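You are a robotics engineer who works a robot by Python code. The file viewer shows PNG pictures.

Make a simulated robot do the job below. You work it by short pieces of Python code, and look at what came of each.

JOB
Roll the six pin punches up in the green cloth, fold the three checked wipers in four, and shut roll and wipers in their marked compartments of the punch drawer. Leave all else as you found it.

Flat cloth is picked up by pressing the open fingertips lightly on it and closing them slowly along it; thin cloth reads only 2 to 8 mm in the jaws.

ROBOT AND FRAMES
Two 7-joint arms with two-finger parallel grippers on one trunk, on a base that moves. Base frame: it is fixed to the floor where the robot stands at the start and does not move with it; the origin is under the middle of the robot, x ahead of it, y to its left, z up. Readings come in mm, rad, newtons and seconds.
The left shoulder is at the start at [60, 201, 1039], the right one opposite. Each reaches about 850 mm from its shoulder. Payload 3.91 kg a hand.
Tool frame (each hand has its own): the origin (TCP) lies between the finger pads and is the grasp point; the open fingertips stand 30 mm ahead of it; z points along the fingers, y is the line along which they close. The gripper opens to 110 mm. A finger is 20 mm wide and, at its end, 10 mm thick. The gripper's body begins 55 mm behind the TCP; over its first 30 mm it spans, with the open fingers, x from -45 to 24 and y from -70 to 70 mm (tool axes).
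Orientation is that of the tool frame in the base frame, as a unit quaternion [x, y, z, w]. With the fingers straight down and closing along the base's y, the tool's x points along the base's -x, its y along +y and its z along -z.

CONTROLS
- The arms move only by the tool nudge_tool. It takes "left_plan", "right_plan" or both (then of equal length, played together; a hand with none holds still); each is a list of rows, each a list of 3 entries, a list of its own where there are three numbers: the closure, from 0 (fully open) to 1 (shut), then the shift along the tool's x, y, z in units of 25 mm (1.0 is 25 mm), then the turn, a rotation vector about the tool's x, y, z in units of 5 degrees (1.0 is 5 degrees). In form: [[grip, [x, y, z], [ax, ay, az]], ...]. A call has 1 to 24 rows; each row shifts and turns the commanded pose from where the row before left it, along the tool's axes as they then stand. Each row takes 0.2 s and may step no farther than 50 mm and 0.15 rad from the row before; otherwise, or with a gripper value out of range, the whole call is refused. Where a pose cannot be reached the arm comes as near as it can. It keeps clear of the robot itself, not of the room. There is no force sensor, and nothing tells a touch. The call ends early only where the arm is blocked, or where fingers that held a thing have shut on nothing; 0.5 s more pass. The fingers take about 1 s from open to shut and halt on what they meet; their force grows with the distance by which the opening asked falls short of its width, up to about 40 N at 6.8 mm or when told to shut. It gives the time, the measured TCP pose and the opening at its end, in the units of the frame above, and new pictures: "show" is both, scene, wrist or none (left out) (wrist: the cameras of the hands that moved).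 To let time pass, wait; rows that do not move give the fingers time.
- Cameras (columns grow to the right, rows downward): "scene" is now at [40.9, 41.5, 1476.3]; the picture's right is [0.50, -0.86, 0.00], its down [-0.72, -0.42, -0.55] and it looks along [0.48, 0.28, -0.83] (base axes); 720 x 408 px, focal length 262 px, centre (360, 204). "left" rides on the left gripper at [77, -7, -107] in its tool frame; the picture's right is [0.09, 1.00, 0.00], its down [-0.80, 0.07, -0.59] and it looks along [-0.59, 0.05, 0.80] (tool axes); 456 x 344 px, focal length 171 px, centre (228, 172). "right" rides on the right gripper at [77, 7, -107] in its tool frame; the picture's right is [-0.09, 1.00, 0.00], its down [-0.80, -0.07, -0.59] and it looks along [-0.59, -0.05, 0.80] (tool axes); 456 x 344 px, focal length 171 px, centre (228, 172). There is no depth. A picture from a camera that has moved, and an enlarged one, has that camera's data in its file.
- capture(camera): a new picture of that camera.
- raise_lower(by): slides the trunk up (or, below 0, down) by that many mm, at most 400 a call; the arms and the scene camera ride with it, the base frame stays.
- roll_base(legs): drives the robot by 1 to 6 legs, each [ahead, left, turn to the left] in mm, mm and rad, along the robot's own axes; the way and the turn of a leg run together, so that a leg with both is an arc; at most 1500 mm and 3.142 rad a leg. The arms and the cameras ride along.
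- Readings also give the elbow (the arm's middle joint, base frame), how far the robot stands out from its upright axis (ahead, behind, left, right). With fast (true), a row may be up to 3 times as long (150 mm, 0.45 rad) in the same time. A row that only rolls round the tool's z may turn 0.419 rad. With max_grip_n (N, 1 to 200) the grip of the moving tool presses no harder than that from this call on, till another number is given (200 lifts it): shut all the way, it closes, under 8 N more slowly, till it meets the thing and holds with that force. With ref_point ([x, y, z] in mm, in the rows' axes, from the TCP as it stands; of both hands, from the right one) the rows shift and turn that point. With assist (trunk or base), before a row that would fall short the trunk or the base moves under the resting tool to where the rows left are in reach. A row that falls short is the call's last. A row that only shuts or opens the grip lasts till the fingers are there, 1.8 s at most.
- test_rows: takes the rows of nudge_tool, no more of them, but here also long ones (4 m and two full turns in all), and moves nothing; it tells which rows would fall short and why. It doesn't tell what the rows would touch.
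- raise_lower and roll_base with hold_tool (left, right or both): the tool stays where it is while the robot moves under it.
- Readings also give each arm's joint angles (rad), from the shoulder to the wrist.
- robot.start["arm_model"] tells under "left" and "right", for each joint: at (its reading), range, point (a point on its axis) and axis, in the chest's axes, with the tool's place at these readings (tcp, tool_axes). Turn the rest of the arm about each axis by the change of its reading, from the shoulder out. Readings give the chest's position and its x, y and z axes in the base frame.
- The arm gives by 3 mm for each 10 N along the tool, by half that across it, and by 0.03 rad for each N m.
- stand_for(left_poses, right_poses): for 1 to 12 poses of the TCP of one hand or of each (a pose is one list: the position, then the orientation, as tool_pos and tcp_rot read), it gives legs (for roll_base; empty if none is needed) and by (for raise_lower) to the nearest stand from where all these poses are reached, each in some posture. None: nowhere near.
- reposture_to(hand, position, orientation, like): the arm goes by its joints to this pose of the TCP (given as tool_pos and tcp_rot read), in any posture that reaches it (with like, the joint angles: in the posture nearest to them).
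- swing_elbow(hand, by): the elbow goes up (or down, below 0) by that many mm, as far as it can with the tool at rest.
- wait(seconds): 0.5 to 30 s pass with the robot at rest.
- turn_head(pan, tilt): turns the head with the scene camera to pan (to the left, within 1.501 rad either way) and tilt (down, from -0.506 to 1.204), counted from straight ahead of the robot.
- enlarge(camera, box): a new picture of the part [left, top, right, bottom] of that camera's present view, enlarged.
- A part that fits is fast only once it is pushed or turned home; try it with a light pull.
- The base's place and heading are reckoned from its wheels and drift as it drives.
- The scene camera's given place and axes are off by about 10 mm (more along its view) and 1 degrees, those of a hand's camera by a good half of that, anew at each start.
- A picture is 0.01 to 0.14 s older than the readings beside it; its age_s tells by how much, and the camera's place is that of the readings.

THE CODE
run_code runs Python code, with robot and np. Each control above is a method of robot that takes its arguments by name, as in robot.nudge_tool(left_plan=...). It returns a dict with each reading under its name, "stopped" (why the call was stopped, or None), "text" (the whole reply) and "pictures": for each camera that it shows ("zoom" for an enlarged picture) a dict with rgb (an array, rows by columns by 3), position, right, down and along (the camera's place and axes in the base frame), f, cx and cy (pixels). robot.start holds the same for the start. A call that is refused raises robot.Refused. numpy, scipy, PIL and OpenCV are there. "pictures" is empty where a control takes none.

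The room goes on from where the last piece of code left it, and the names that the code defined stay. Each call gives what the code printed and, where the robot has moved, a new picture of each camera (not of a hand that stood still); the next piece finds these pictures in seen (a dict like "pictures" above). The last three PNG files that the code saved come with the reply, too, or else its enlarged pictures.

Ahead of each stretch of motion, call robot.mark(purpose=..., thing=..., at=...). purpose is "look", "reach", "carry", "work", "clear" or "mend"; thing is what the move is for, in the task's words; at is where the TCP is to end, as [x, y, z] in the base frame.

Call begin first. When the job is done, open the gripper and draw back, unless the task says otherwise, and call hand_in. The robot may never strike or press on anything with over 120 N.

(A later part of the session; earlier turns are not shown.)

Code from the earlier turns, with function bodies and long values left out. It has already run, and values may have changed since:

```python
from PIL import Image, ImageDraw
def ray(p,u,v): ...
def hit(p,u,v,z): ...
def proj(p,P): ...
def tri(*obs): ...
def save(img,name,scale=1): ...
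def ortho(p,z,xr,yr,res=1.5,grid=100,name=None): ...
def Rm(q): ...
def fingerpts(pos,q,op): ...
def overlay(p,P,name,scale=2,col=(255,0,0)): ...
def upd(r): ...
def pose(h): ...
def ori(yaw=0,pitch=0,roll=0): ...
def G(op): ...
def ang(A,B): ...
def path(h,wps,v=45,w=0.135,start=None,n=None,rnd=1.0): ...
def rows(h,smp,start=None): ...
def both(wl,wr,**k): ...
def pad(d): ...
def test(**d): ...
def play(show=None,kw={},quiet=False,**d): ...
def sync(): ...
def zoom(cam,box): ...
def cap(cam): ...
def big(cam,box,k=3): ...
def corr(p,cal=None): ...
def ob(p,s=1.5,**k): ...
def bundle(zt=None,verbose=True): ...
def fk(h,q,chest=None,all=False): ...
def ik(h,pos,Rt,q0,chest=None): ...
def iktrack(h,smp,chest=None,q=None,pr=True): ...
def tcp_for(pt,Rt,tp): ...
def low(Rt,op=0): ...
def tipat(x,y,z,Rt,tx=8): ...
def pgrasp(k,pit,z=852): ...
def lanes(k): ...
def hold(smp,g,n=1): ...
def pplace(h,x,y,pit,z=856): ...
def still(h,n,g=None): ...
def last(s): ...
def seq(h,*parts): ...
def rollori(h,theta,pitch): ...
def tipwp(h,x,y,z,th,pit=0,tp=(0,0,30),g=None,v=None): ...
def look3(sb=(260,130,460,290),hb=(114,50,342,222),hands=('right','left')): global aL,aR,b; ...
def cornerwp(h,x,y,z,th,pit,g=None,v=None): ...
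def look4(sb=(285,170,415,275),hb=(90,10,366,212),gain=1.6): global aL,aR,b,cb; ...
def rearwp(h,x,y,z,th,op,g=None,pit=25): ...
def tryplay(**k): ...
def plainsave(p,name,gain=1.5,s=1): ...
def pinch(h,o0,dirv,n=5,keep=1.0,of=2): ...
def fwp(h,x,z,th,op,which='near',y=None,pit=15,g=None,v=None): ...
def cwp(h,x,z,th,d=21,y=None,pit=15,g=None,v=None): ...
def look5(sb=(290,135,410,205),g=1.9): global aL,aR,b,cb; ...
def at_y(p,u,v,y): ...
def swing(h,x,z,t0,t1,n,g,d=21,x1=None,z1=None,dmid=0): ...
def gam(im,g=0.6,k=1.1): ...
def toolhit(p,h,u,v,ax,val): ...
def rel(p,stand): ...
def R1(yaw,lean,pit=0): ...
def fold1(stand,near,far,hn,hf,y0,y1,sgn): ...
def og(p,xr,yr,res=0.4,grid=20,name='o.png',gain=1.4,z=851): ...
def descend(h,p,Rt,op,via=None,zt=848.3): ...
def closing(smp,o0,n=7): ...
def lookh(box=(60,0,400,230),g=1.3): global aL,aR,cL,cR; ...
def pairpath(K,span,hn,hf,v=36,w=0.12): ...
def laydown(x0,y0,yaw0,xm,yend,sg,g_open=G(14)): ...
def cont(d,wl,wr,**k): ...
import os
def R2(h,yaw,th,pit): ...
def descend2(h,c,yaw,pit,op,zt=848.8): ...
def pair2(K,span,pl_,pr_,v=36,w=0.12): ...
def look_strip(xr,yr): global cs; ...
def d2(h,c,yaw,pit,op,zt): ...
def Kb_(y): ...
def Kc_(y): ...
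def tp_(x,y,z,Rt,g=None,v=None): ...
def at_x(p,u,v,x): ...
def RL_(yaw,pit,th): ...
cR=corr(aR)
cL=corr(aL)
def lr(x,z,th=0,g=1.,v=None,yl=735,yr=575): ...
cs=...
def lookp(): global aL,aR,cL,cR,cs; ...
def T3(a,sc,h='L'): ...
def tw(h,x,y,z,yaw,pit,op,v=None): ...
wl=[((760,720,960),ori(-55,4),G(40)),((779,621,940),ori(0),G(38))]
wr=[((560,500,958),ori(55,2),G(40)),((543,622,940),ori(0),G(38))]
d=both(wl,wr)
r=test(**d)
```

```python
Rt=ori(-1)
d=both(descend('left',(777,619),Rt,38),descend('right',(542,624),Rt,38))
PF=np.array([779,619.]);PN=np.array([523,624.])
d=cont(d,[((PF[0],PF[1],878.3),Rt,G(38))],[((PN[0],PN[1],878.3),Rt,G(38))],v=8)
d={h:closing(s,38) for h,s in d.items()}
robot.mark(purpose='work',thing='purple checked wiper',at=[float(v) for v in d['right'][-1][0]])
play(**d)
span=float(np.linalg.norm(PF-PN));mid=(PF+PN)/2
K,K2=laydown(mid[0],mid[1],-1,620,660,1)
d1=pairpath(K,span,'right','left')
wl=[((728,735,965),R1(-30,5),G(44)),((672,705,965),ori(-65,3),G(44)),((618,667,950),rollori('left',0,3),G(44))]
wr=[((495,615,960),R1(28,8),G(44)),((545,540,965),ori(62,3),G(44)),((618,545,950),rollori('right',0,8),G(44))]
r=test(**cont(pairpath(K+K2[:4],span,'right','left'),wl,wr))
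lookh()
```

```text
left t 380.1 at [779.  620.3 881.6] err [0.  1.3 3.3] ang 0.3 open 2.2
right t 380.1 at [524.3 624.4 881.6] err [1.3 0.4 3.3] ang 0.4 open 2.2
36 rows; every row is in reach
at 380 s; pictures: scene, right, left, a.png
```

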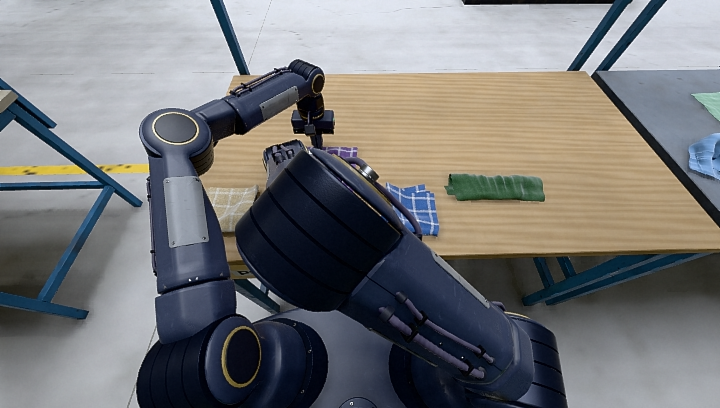

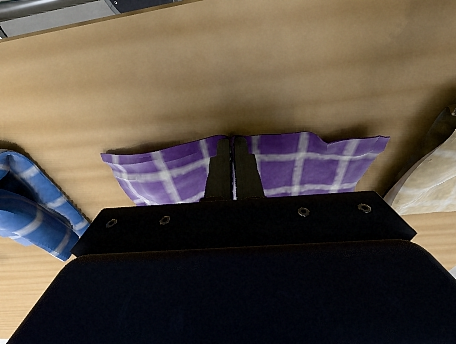

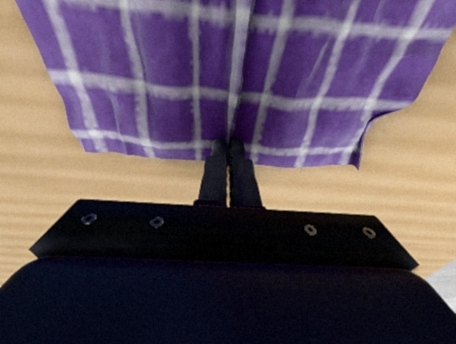

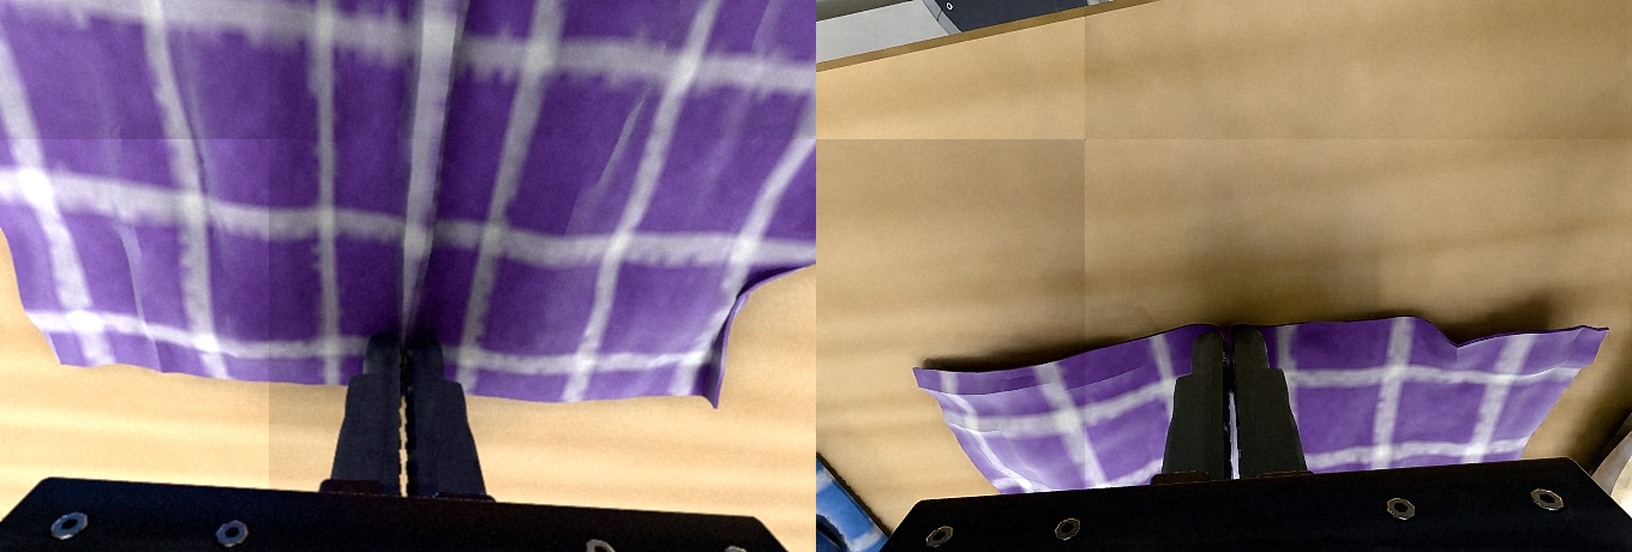

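```python
d=pairpath([K[0],(648,612,915,-1,0,1.),(635,560,975,0,4,1.),(620,481,995,0,14,1.)],span,'right','left')
r=test(**d)
if 'every row' in r['text']:
    play(**d)
    aL=big('left',(100,0,360,215),3);aR=big('right',(100,30,360,215),3);cL=corr(aL);cR=corr(aR)
    im=np.zeros((645,1560,3));im[:,:780]=aL['rgb'];im[:555,780:]=aR['rgb'];save(gam(im,0.7,1.1),'a.png')
```

```text
8 rows; every row is in reach
left t 382.2 at [ 748.1  488.4 1025.1] err [0.1 0.1 1. ] ang 0.2 open 2.2
right t 382.2 at [ 492.6  487.6 1024.9] err [ 0.6 -0.7  0.8] ang 0.2 open 2.2
at 383 s; pictures: scene, right, left, a.png
```

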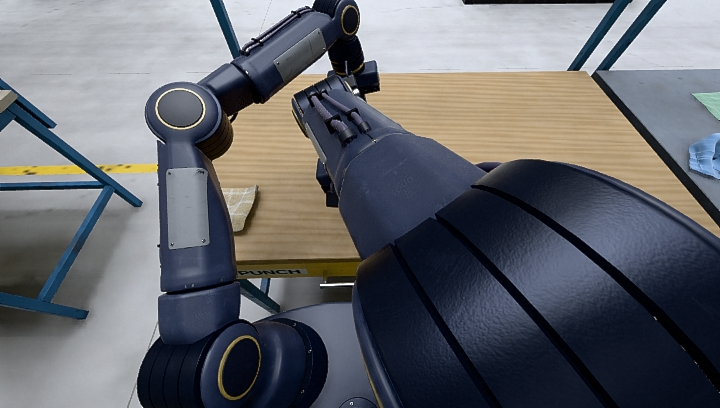

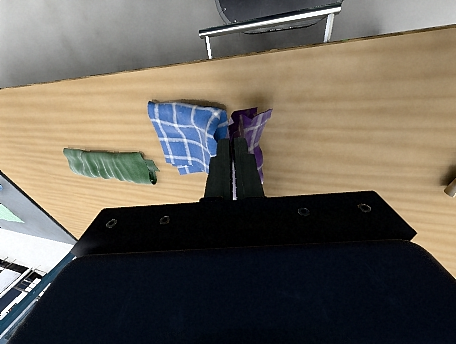

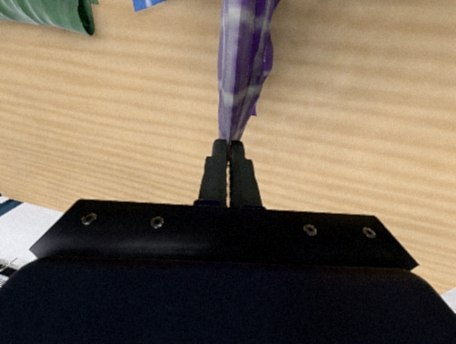

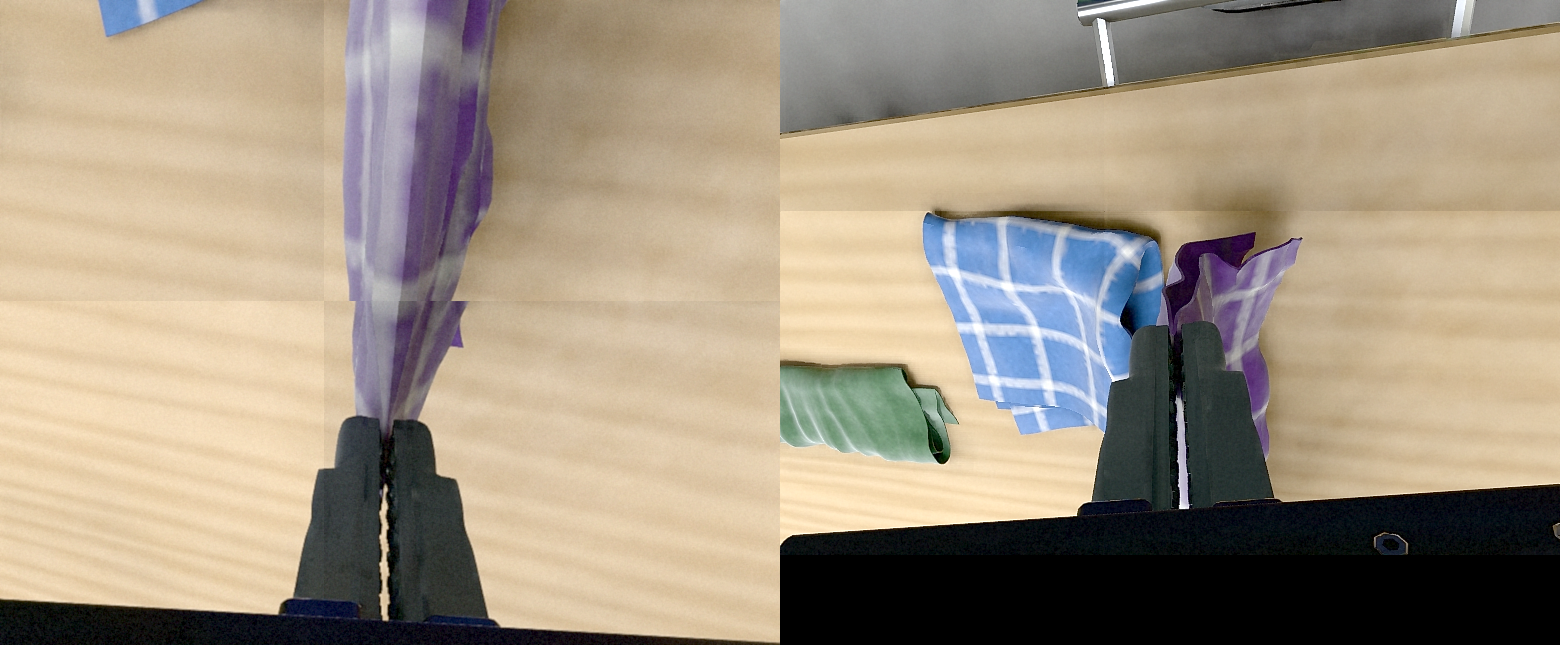

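```python
aR=zoom('right',(205,85,305,160));cR=corr(aR);aL=zoom('left',(170,0,330,120));cL=corr(aL)
save(gam(np.hstack([aL['rgb'],aR['rgb']]),0.6,1.1),'a.png',1.8)
R0=corr(cap('right'));L0=corr(cap('left'))
print(R0['position'],L0['position'])
for u,v in ((273.3,109.3),(258.3,107.7),(233,112),(243,115),(268,150)): print('R',u,v,[hit(R0,u,v,z) for z in (865,880,900,920)])
for u,v in ((254,115),(264,60),(280,0)): print('L',u,v,[hit(L0,u,v,z) for z in (865,880,900,920)])
```

```text
[ 419.6  517.1 1125.5] [ 677.8  506.9 1122. ]
R 273.3 109.3 [array([500.8, 512.1, 865. ]), array([496.1, 512.4, 880. ]), array([489.9, 512.8, 900. ]), array([483.6, 513.1, 920. ])]
R 258.3 107.7 [array([498. , 490.5, 865. ]), array([493.5, 492. , 880. ]), array([487.5, 494. , 900. ]), array([481.4, 496.1, 920. ])]
R 233 112 [array([503.6, 451.6, 865. ]), array([498.8, 455.4, 880. ]), array([492.3, 460.4, 900. ]), array([485.9, 465.4, 920. ])]
R 243 115 [array([508.5, 467.1, 865. ]), array([503.4, 470. , 880. ]), array([496.6, 473.8, 900. ]), array([489.7, 477.7, 920. ])]
R 268 150 [array([568.6, 507.4, 865. ]), array([560., 508., 880.]), array([548.6, 508.7, 900. ]), array([537.1, 509.5, 920. ])]
L 254 115 [array([754.5, 489.9, 865. ]), array([750. , 490.9, 880. ]), array([744. , 492.3, 900. ]), array([738. , 493.6, 920. ])]
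L 264 60 [array([686.2, 490.6, 865. ]), array([685.7, 491.6, 880. ]), array([685. , 492.8, 900. ]), array([684.4, 494.1, 920. ])]
L 280 0 [array([632.6, 496.4, 865. ]), array([635.2, 497. , 880. ]), array([638.7, 497.8, 900. ]), array([642.2, 498.7, 920. ])]
at 385 s; pictures: a.png
```

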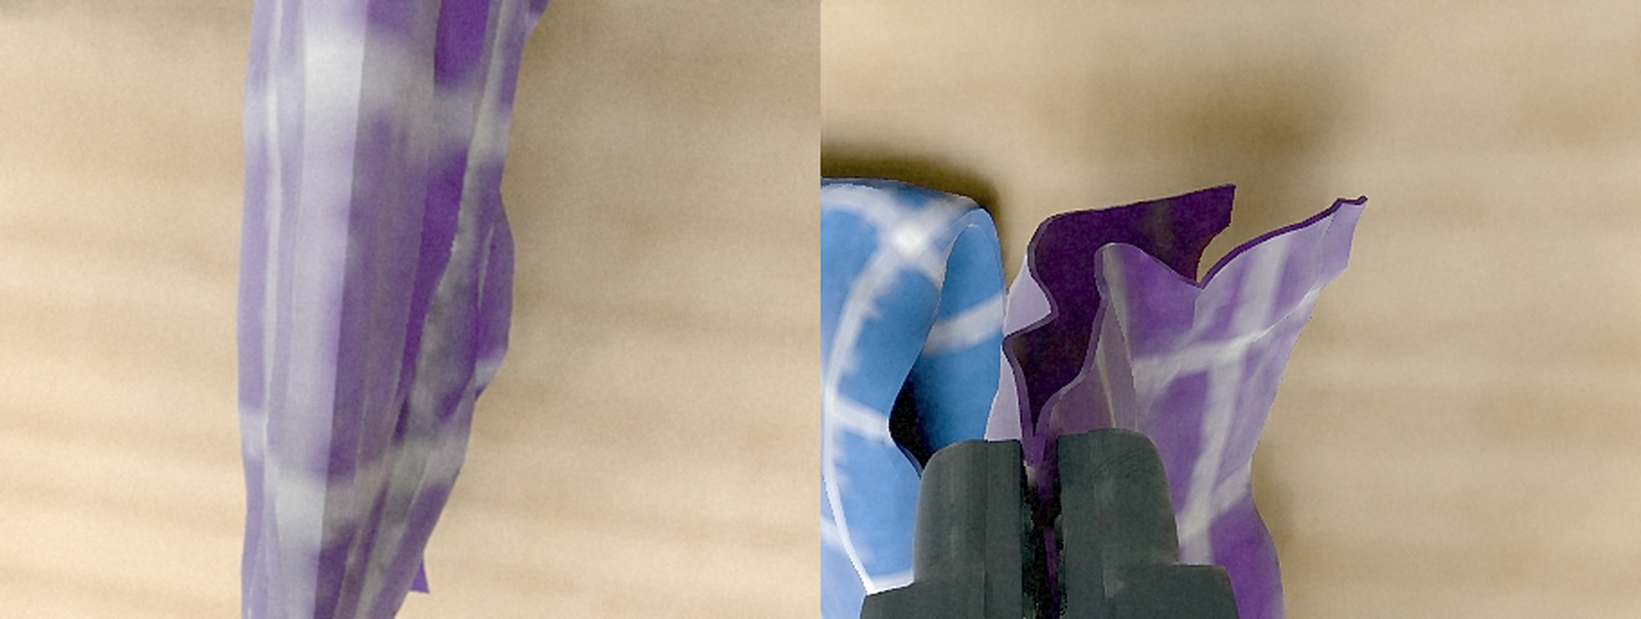

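```python
Kp=[(620,y,z,0,l,1.,v) for y,z,l,v in ((472,986,36,20),(478,968,45,16),(520,962,45,28),(558,952,44,30),(597,915,42,30),(636,878,40,30),(657,863,38,22),(666,859,38,12))]
d1=pairpath(Kp,span,'right','left')
_,K2=laydown(620,620,0,620,666,1)
K2=K2[:2]+[(620,688,870,0,34,G(20),14),(620,696,902,0,22,G(30),30)]
r=test(**cont(pairpath(Kp+K2,span,'right','left'),wl,wr))
if 'every row' in r['text']:
    play(**d1)
    aR=big('right',(200,60,400,210),4);aL=big('left',(200,0,400,150),4)
    save(gam(np.hstack([aL['rgb'],aR['rgb']]),0.8,1.15),'a.png')
```

```text
33 rows; every row is in reach
left t 388.8 at [748.4 685.8 882.7] err [0.4 1.3 0.1] ang 0.5 open 2.2
right t 388.8 at [492.7 684.7 882.5] err [ 0.7  0.2 -0.1] ang 0.2 open 2.2
at 389 s; pictures: scene, right, left, a.png
```

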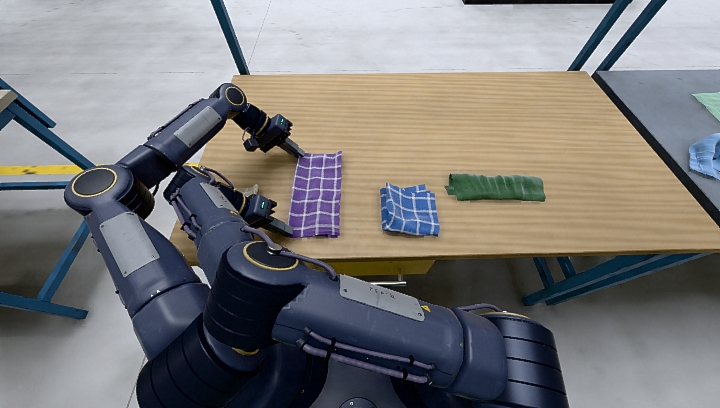

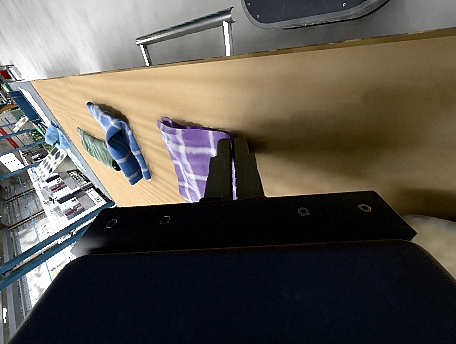

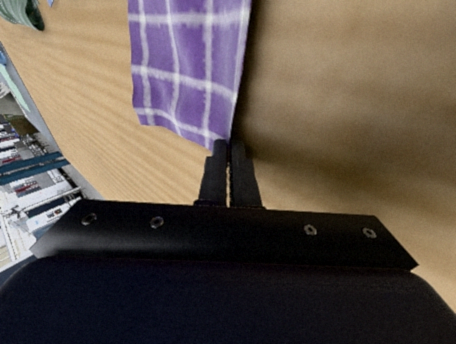

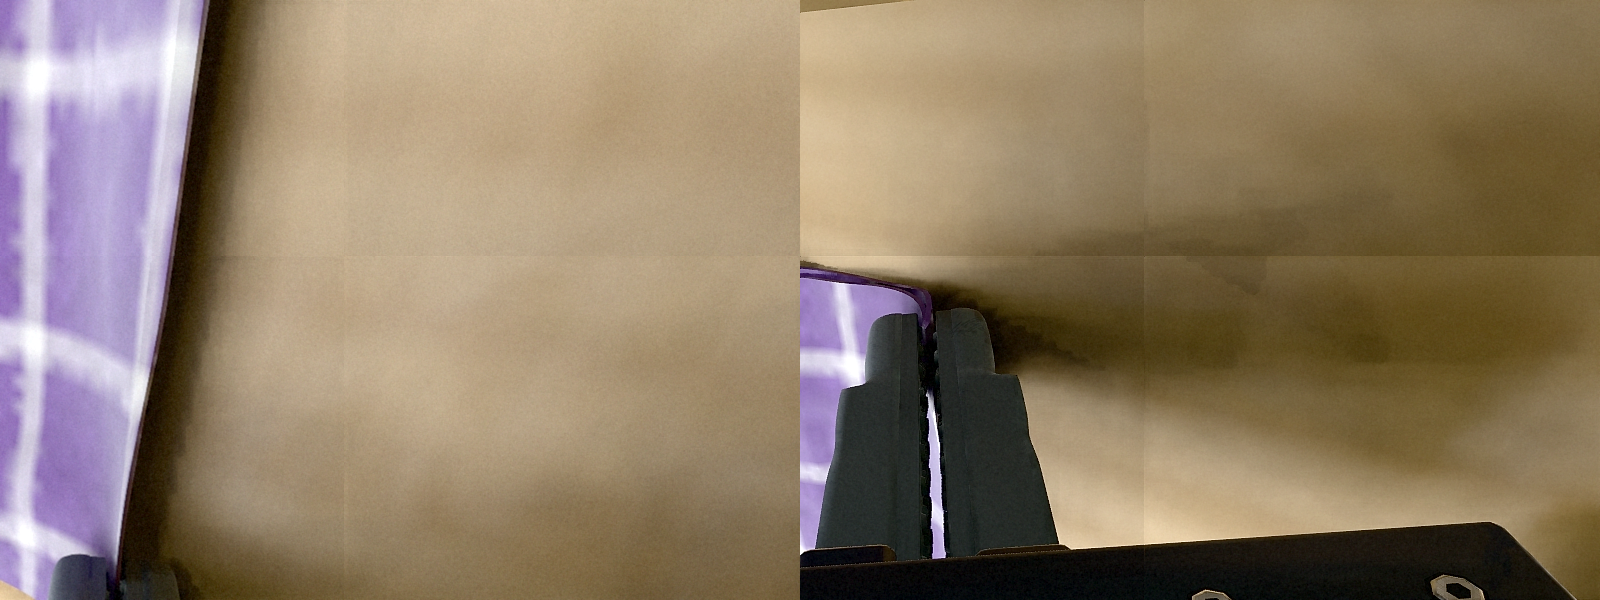

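```python
s_=big('scene',(280,140,360,250),6);plainsave(s_,'s.png',1.3,1.6)
aR=zoom('right',(140,100,250,183));plainsave(aR,'r.png',1.5,2.5)
wl=[((728,740,965),R1(-30,5),G(44)),((672,710,965),ori(-65,3),G(44)),((618,672,950),rollori('left',0,3),G(44))]
wr=[((495,620,960),R1(28,8),G(44)),((545,548,965),ori(62,3),G(44)),((618,555,950),rollori('right',0,8),G(44))]
d=cont(pairpath(K2,span,'right','left'),wl,wr)
robot.mark(purpose='reach',thing='purple checked wiper',at=[float(v) for v in d['right'][-1][0]])
play(**d)
look_strip((455,785),(510,710))
```

```text
left t 393.9 at [618.  673.  950.5] err [0.  1.  0.5] ang 0.2 open 44.5
right t 393.9 at [618.3 554.7 949.9] err [ 0.3 -0.3 -0.1] ang 0.2 open 42.8
at 394 s; pictures: scene, right, left, s.png, r.png, o12.png
```

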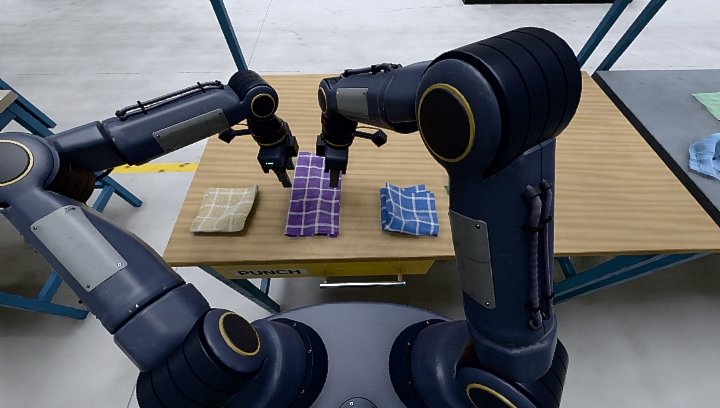

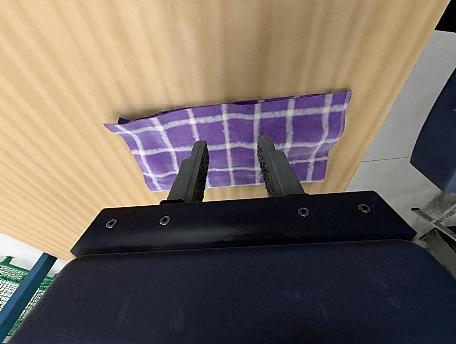

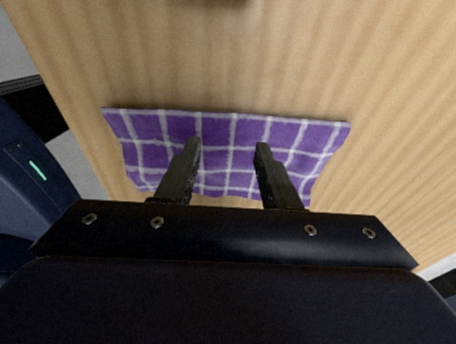

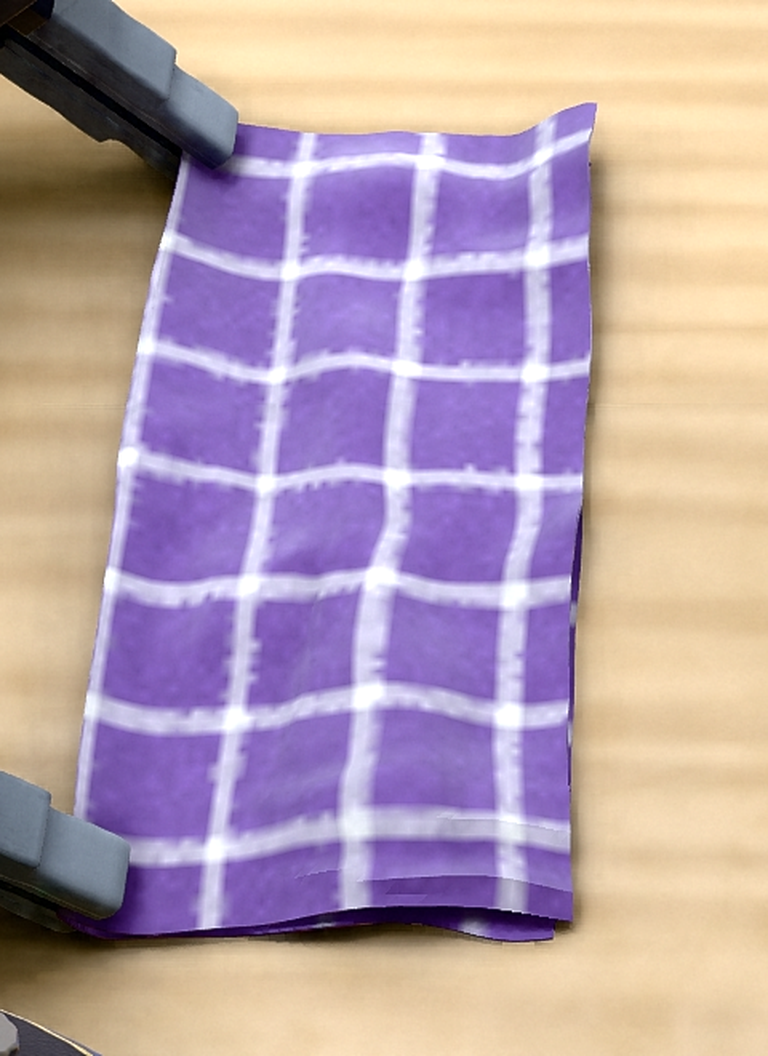

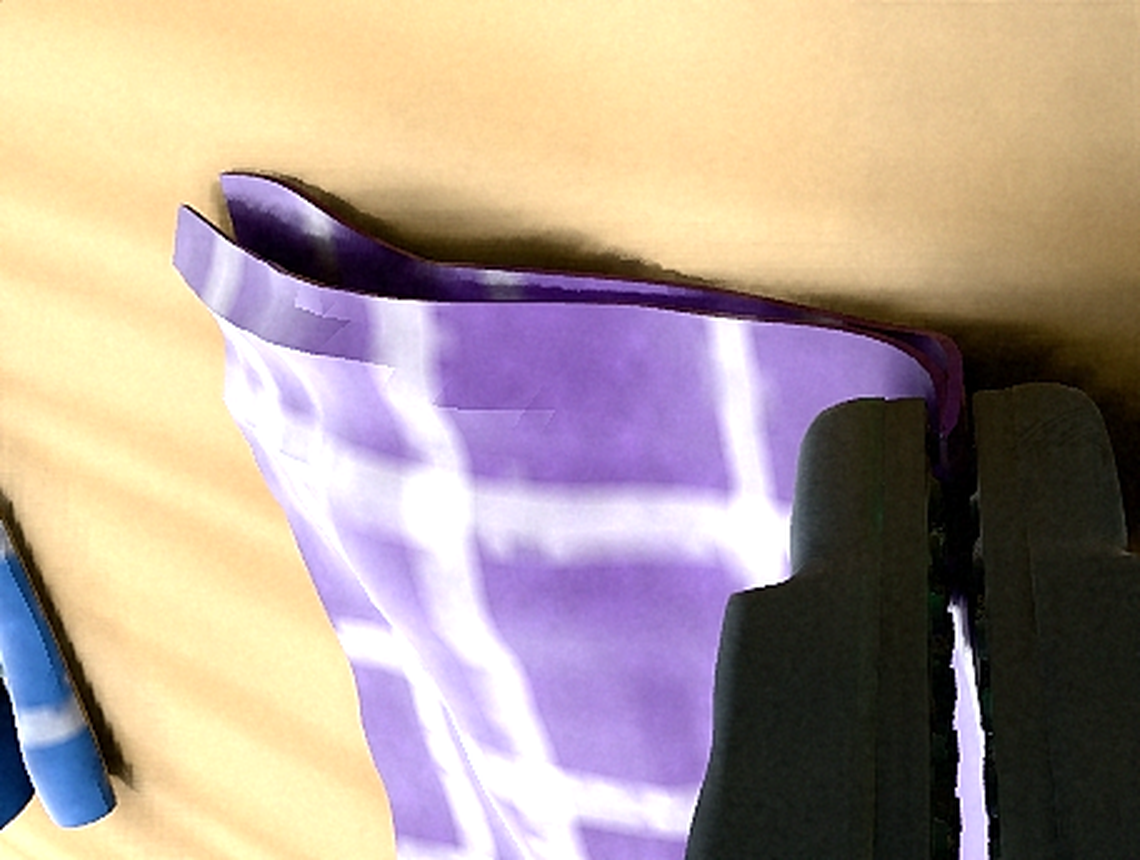

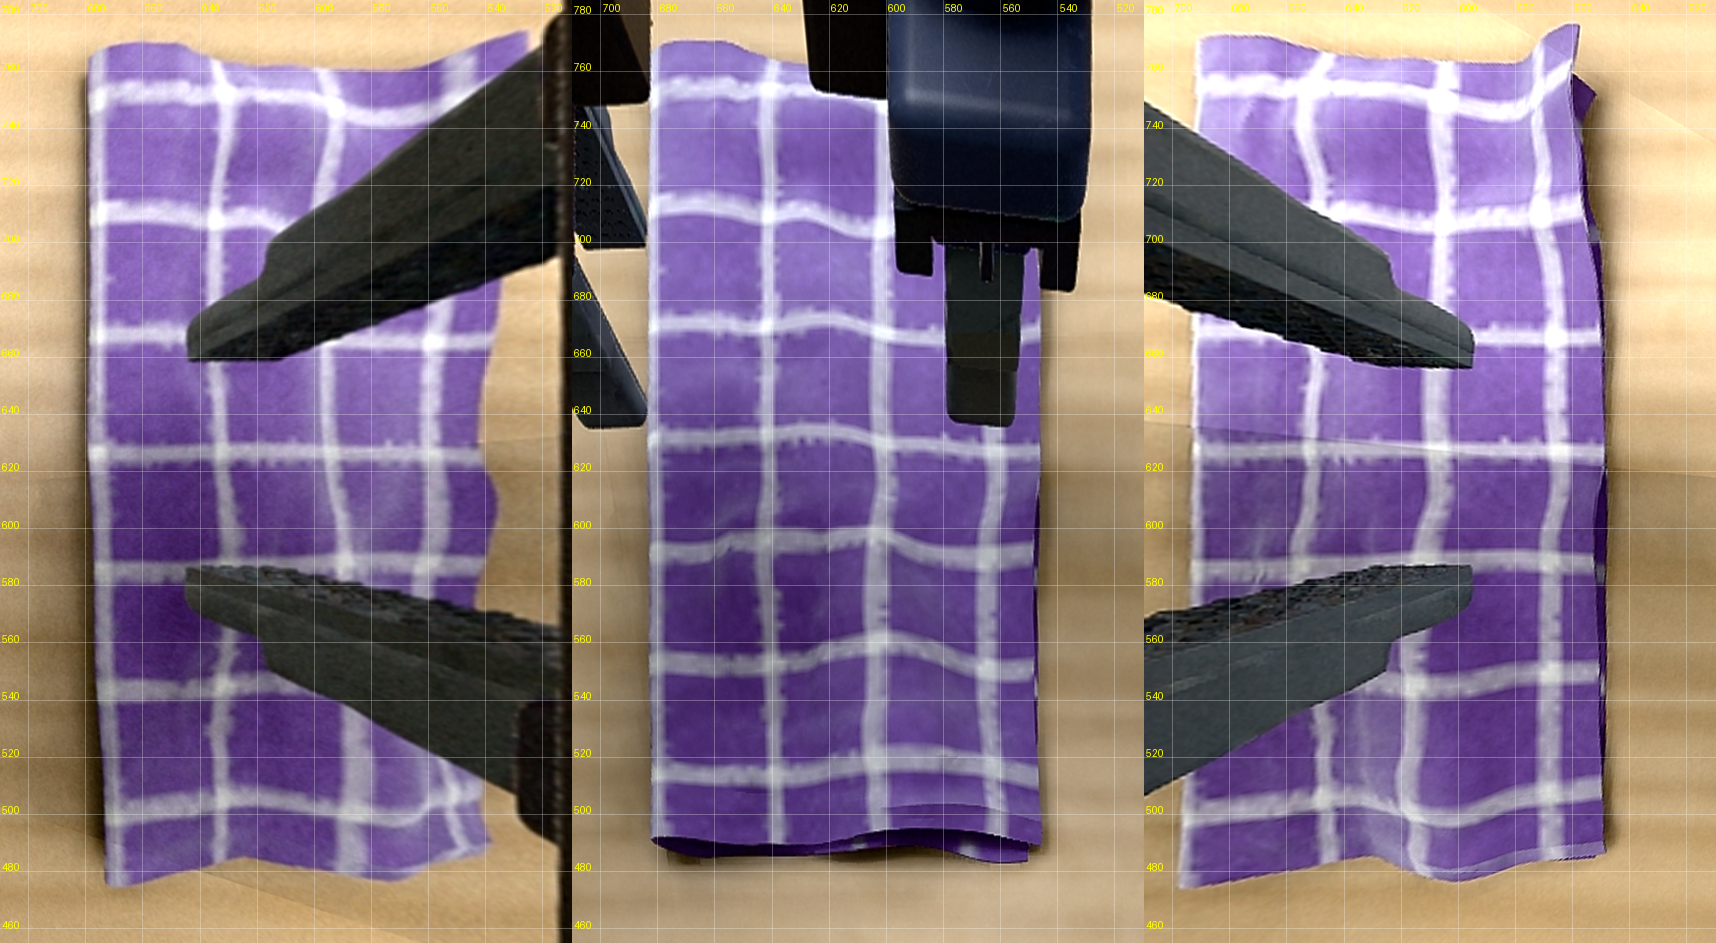

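```python
cl_=np.array([622.5,677.]);cr_=np.array([622.5,554.]);yaw2=0
d=both(d2_:=descend2('left',cl_,yaw2,3,44,847.3),descend2('right',cr_,yaw2,8,44,846.8))
d={h:closing(s,44,10) for h,s in d.items()}
robot.mark(purpose='reach',thing='purple checked wiper',at=[float(v) for v in d['right'][-1][0]])
play(**d)
aL=big('left',(40,90,420,200),4);aR=big('right',(40,90,420,200),4);cL=corr(aL);cR=corr(aR)
save((np.vstack([aL['rgb'],aR['rgb']])*1.5).clip(0,255),'a.png')
s=big('scene',(270,140,360,250),6);cs=corr(s);plainsave(s,'s.png',1.3,1.6)
```

```text
left t 404.3 at [622.7 669.  882. ] err [0.2 0.4 4.2] ang 0.4 open 5.0
right t 404.3 at [623.3 559.7 883.9] err [ 0.8 -0.   6. ] ang 0.3 open 3.5
at 404 s; pictures: scene, right, left, a.png, s.png
```

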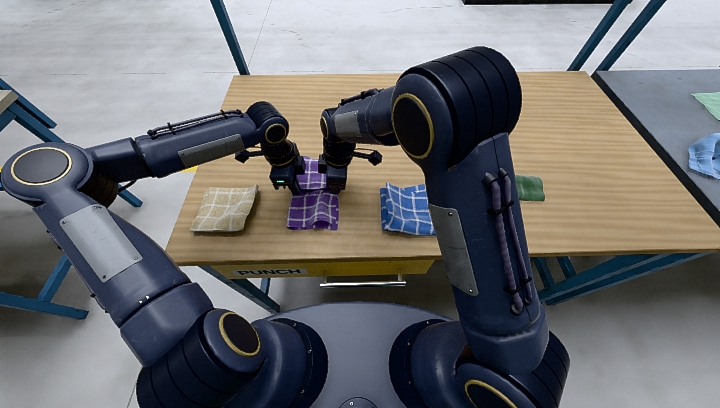

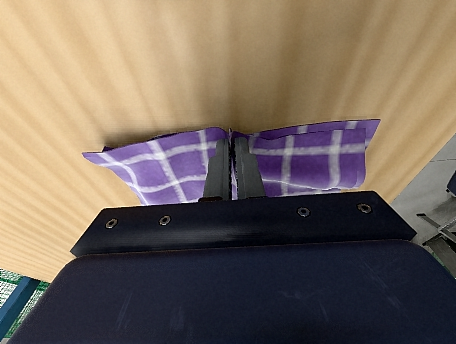

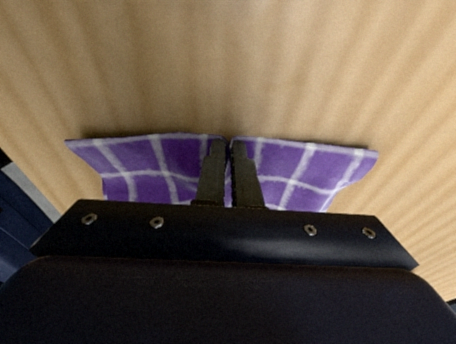

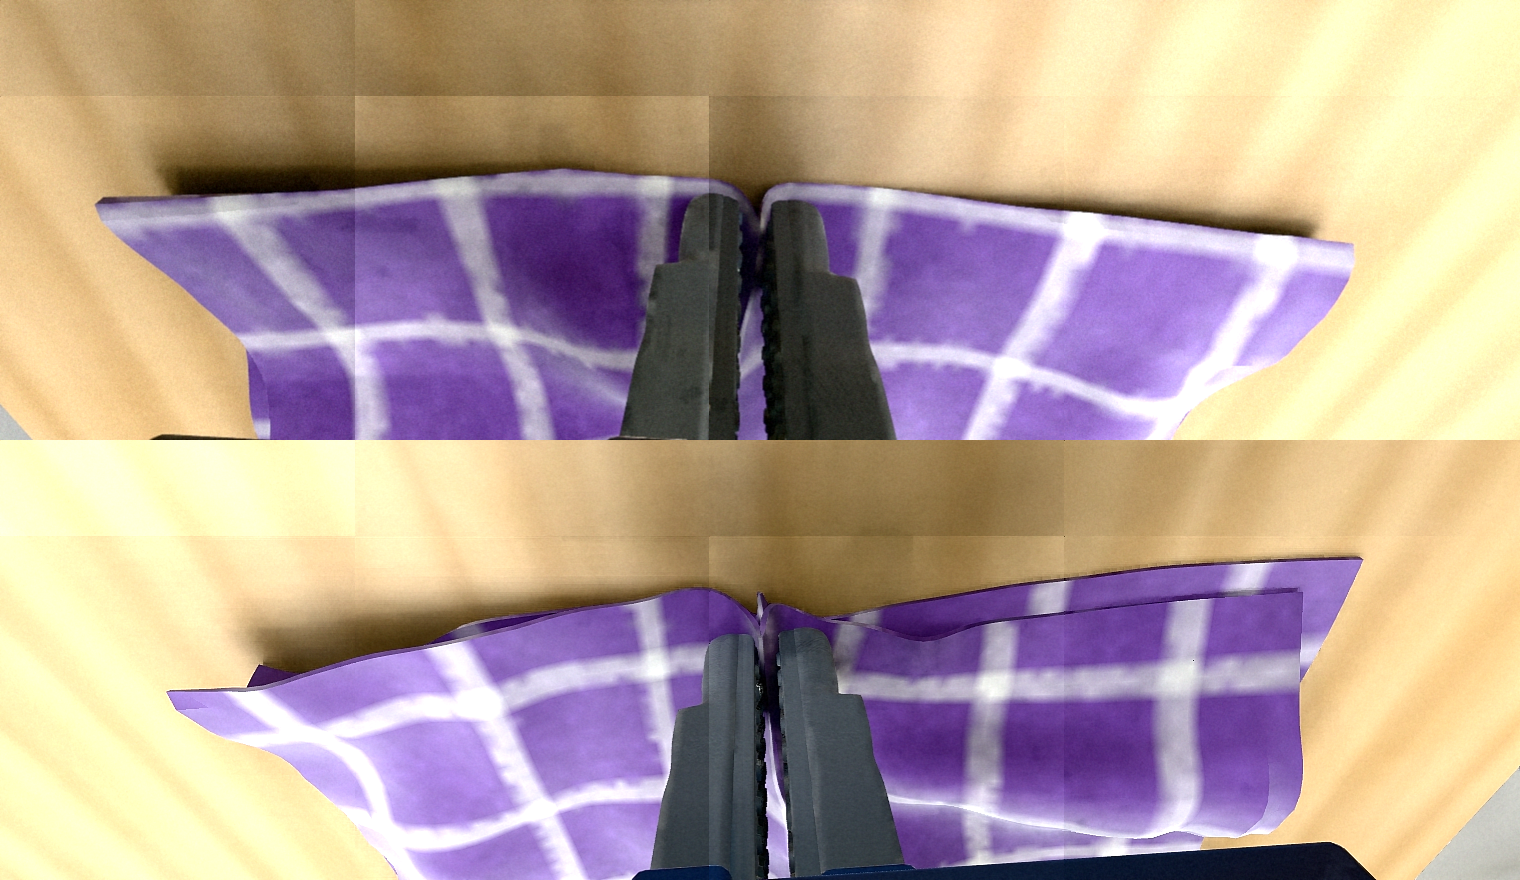

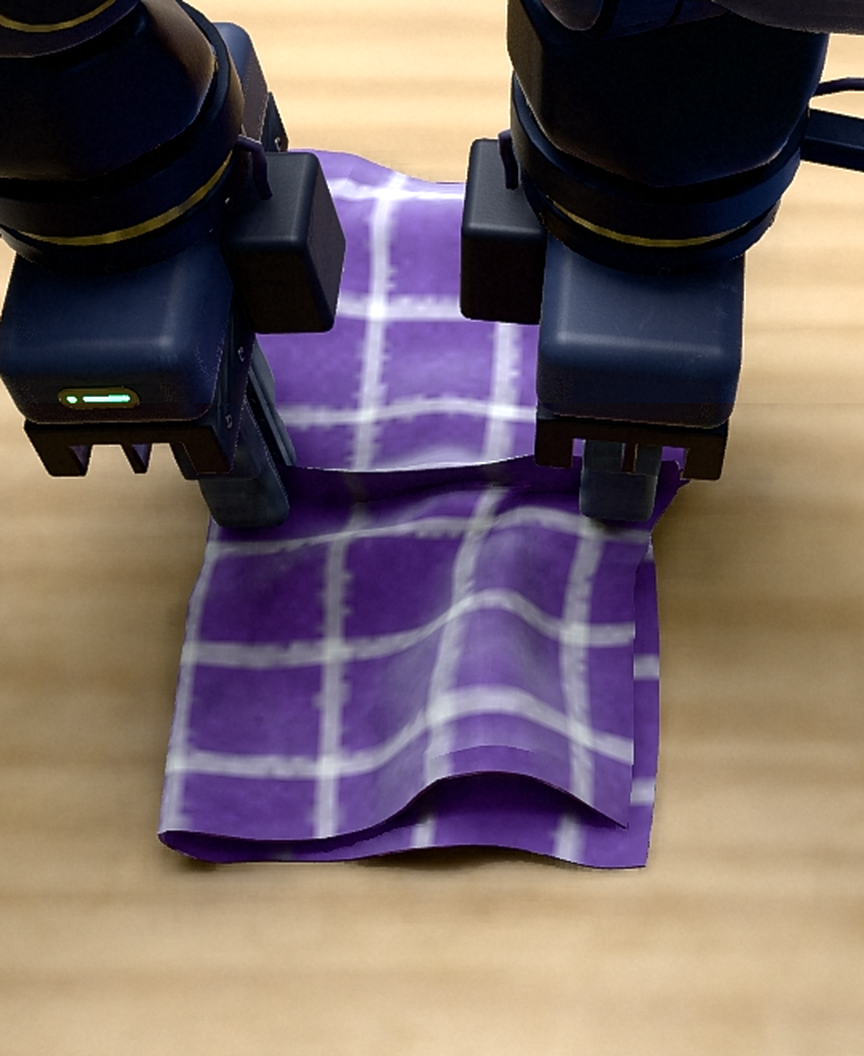

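```python
print(hit(cs,647/1.6,866/1.6,852),hit(cs,628/1.6,826/1.6,853),hit(cR,262,667-440,856))
span2=float(np.linalg.norm(cl_-cr_));m2=(cl_+cr_)/2;YP=610
Ka=[(m2[0],m2[1],856,0,0,1.,5),(m2[0],m2[1],866,0,0,1.,10),(m2[0]+6,m2[1],915,0,8,1.),(660,612,975,0,24,1.),(705,YP,997,0,38,1.),(738,YP,994,0,48,1.)]
r=test(**pair2(Ka+Kb_(YP)+Kc_(YP),span2,3,8))
d=pair2(Ka,span2,3,8)
if 'every row' in r['text']:
    robot.mark(purpose='work',thing='purple checked wiper',at=[490.,556.,885.])
    play(**d)
    s=big('scene',(240,90,400,230),5);cs=corr(s);plainsave(s,'s.png',1.3,1.4)
    aL=big('left',(80,50,290,220),4);aR=big('right',(170,50,380,220),4);cL=corr(aL);cR=corr(aR)
    save(gam(np.hstack([aL['rgb'],aR['rgb']]),0.7,1.1),'a.png')
```

```text
[502.3 549.7 852. ] [513.5 555.2 853. ] [734.9 551.6 856. ]
27 rows; every row is in reach
left t 407.8 at [ 715.4  664.2 1015.4] err [0.1 1.1 1. ] ang 0.5 open 4.5
right t 407.8 at [ 715.7  553.9 1013.6] err [ 0.8 -0.3 -1.2] ang 0.3 open 3.2
at 409 s; pictures: scene, right, left, s.png, a.png
```

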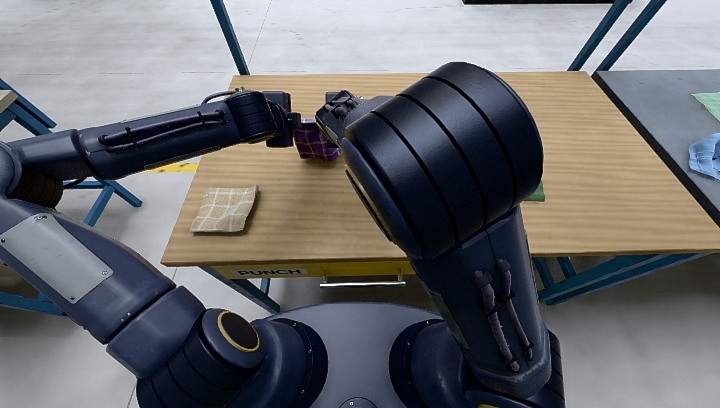

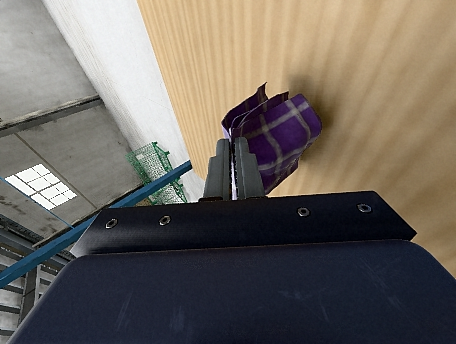

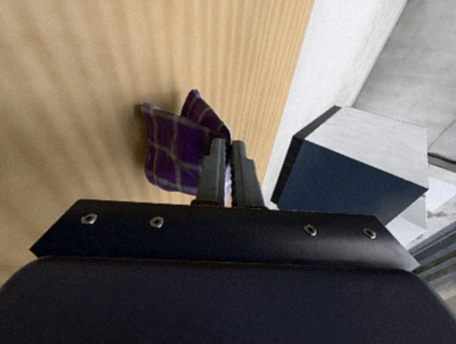

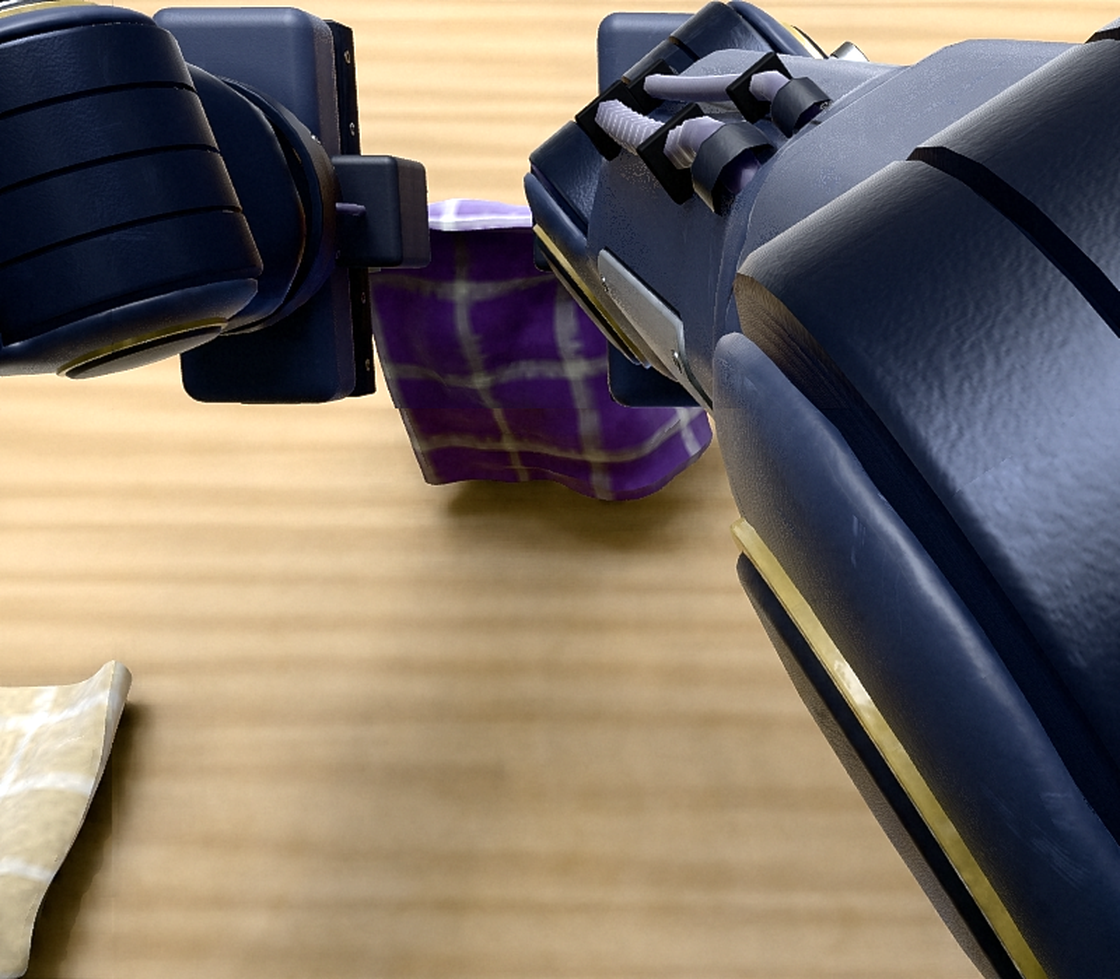

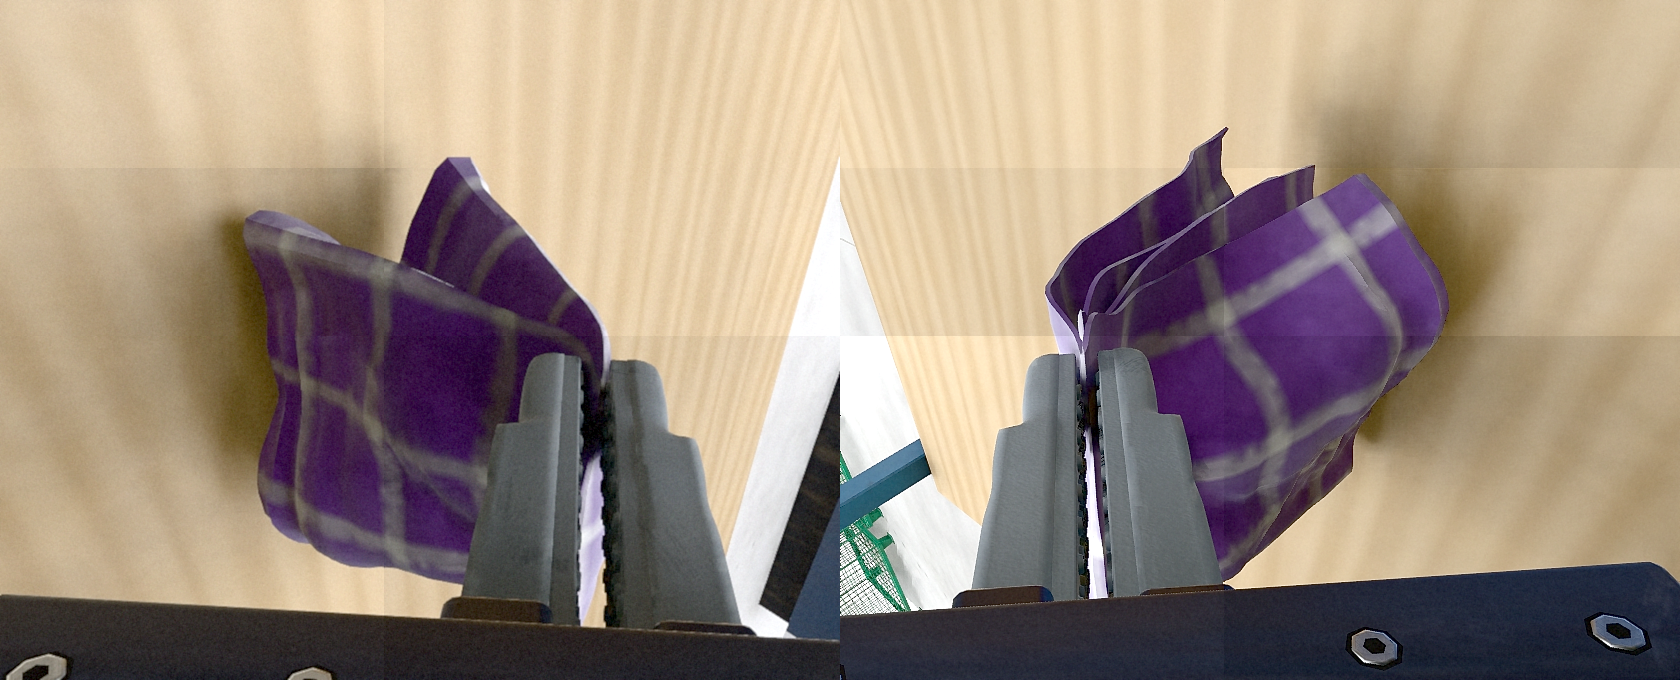

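```python
d=pair2(Kb_(YP),span2,3,8);play(**d)
d=pair2(Kc_(YP)+[(495,YP,935,0,6,G(40),30)],span2,3,8)
robot.mark(purpose='clear',thing='purple checked wiper',at=[float(v) for v in d['right'][-1][0]])
play(**d)
aL=big('left',(170,65,370,205),4);aR=big('right',(90,65,290,205),4);cL=corr(aL);cR=corr(aR)
save((np.hstack([aL['rgb'],aR['rgb']])*1.3).clip(0,255),'a.png')
L0=cap('left');R0=cap('right');save(gam(np.hstack([L0['rgb'],R0['rgb']]),0.7,1.1),'b.png',1.8)
```

```text
left t 412.3 at [489.4 664.2 885.5] err [-0.1  1.1  0.5] ang 0.4 open 4.8
right t 412.3 at [489.5 553.8 885. ] err [ 0.3 -0.4 -0.5] ang 0.3 open 3.2
left t 420.9 at [492.  664.3 967.1] err [0.2 1.2 1.8] ang 0.3 open 40.5
right t 420.9 at [492.4 553.4 966.1] err [ 0.7 -0.8  0.2] ang 0.3 open 40.5
at 421 s; pictures: scene, right, left, a.png, b.png
```

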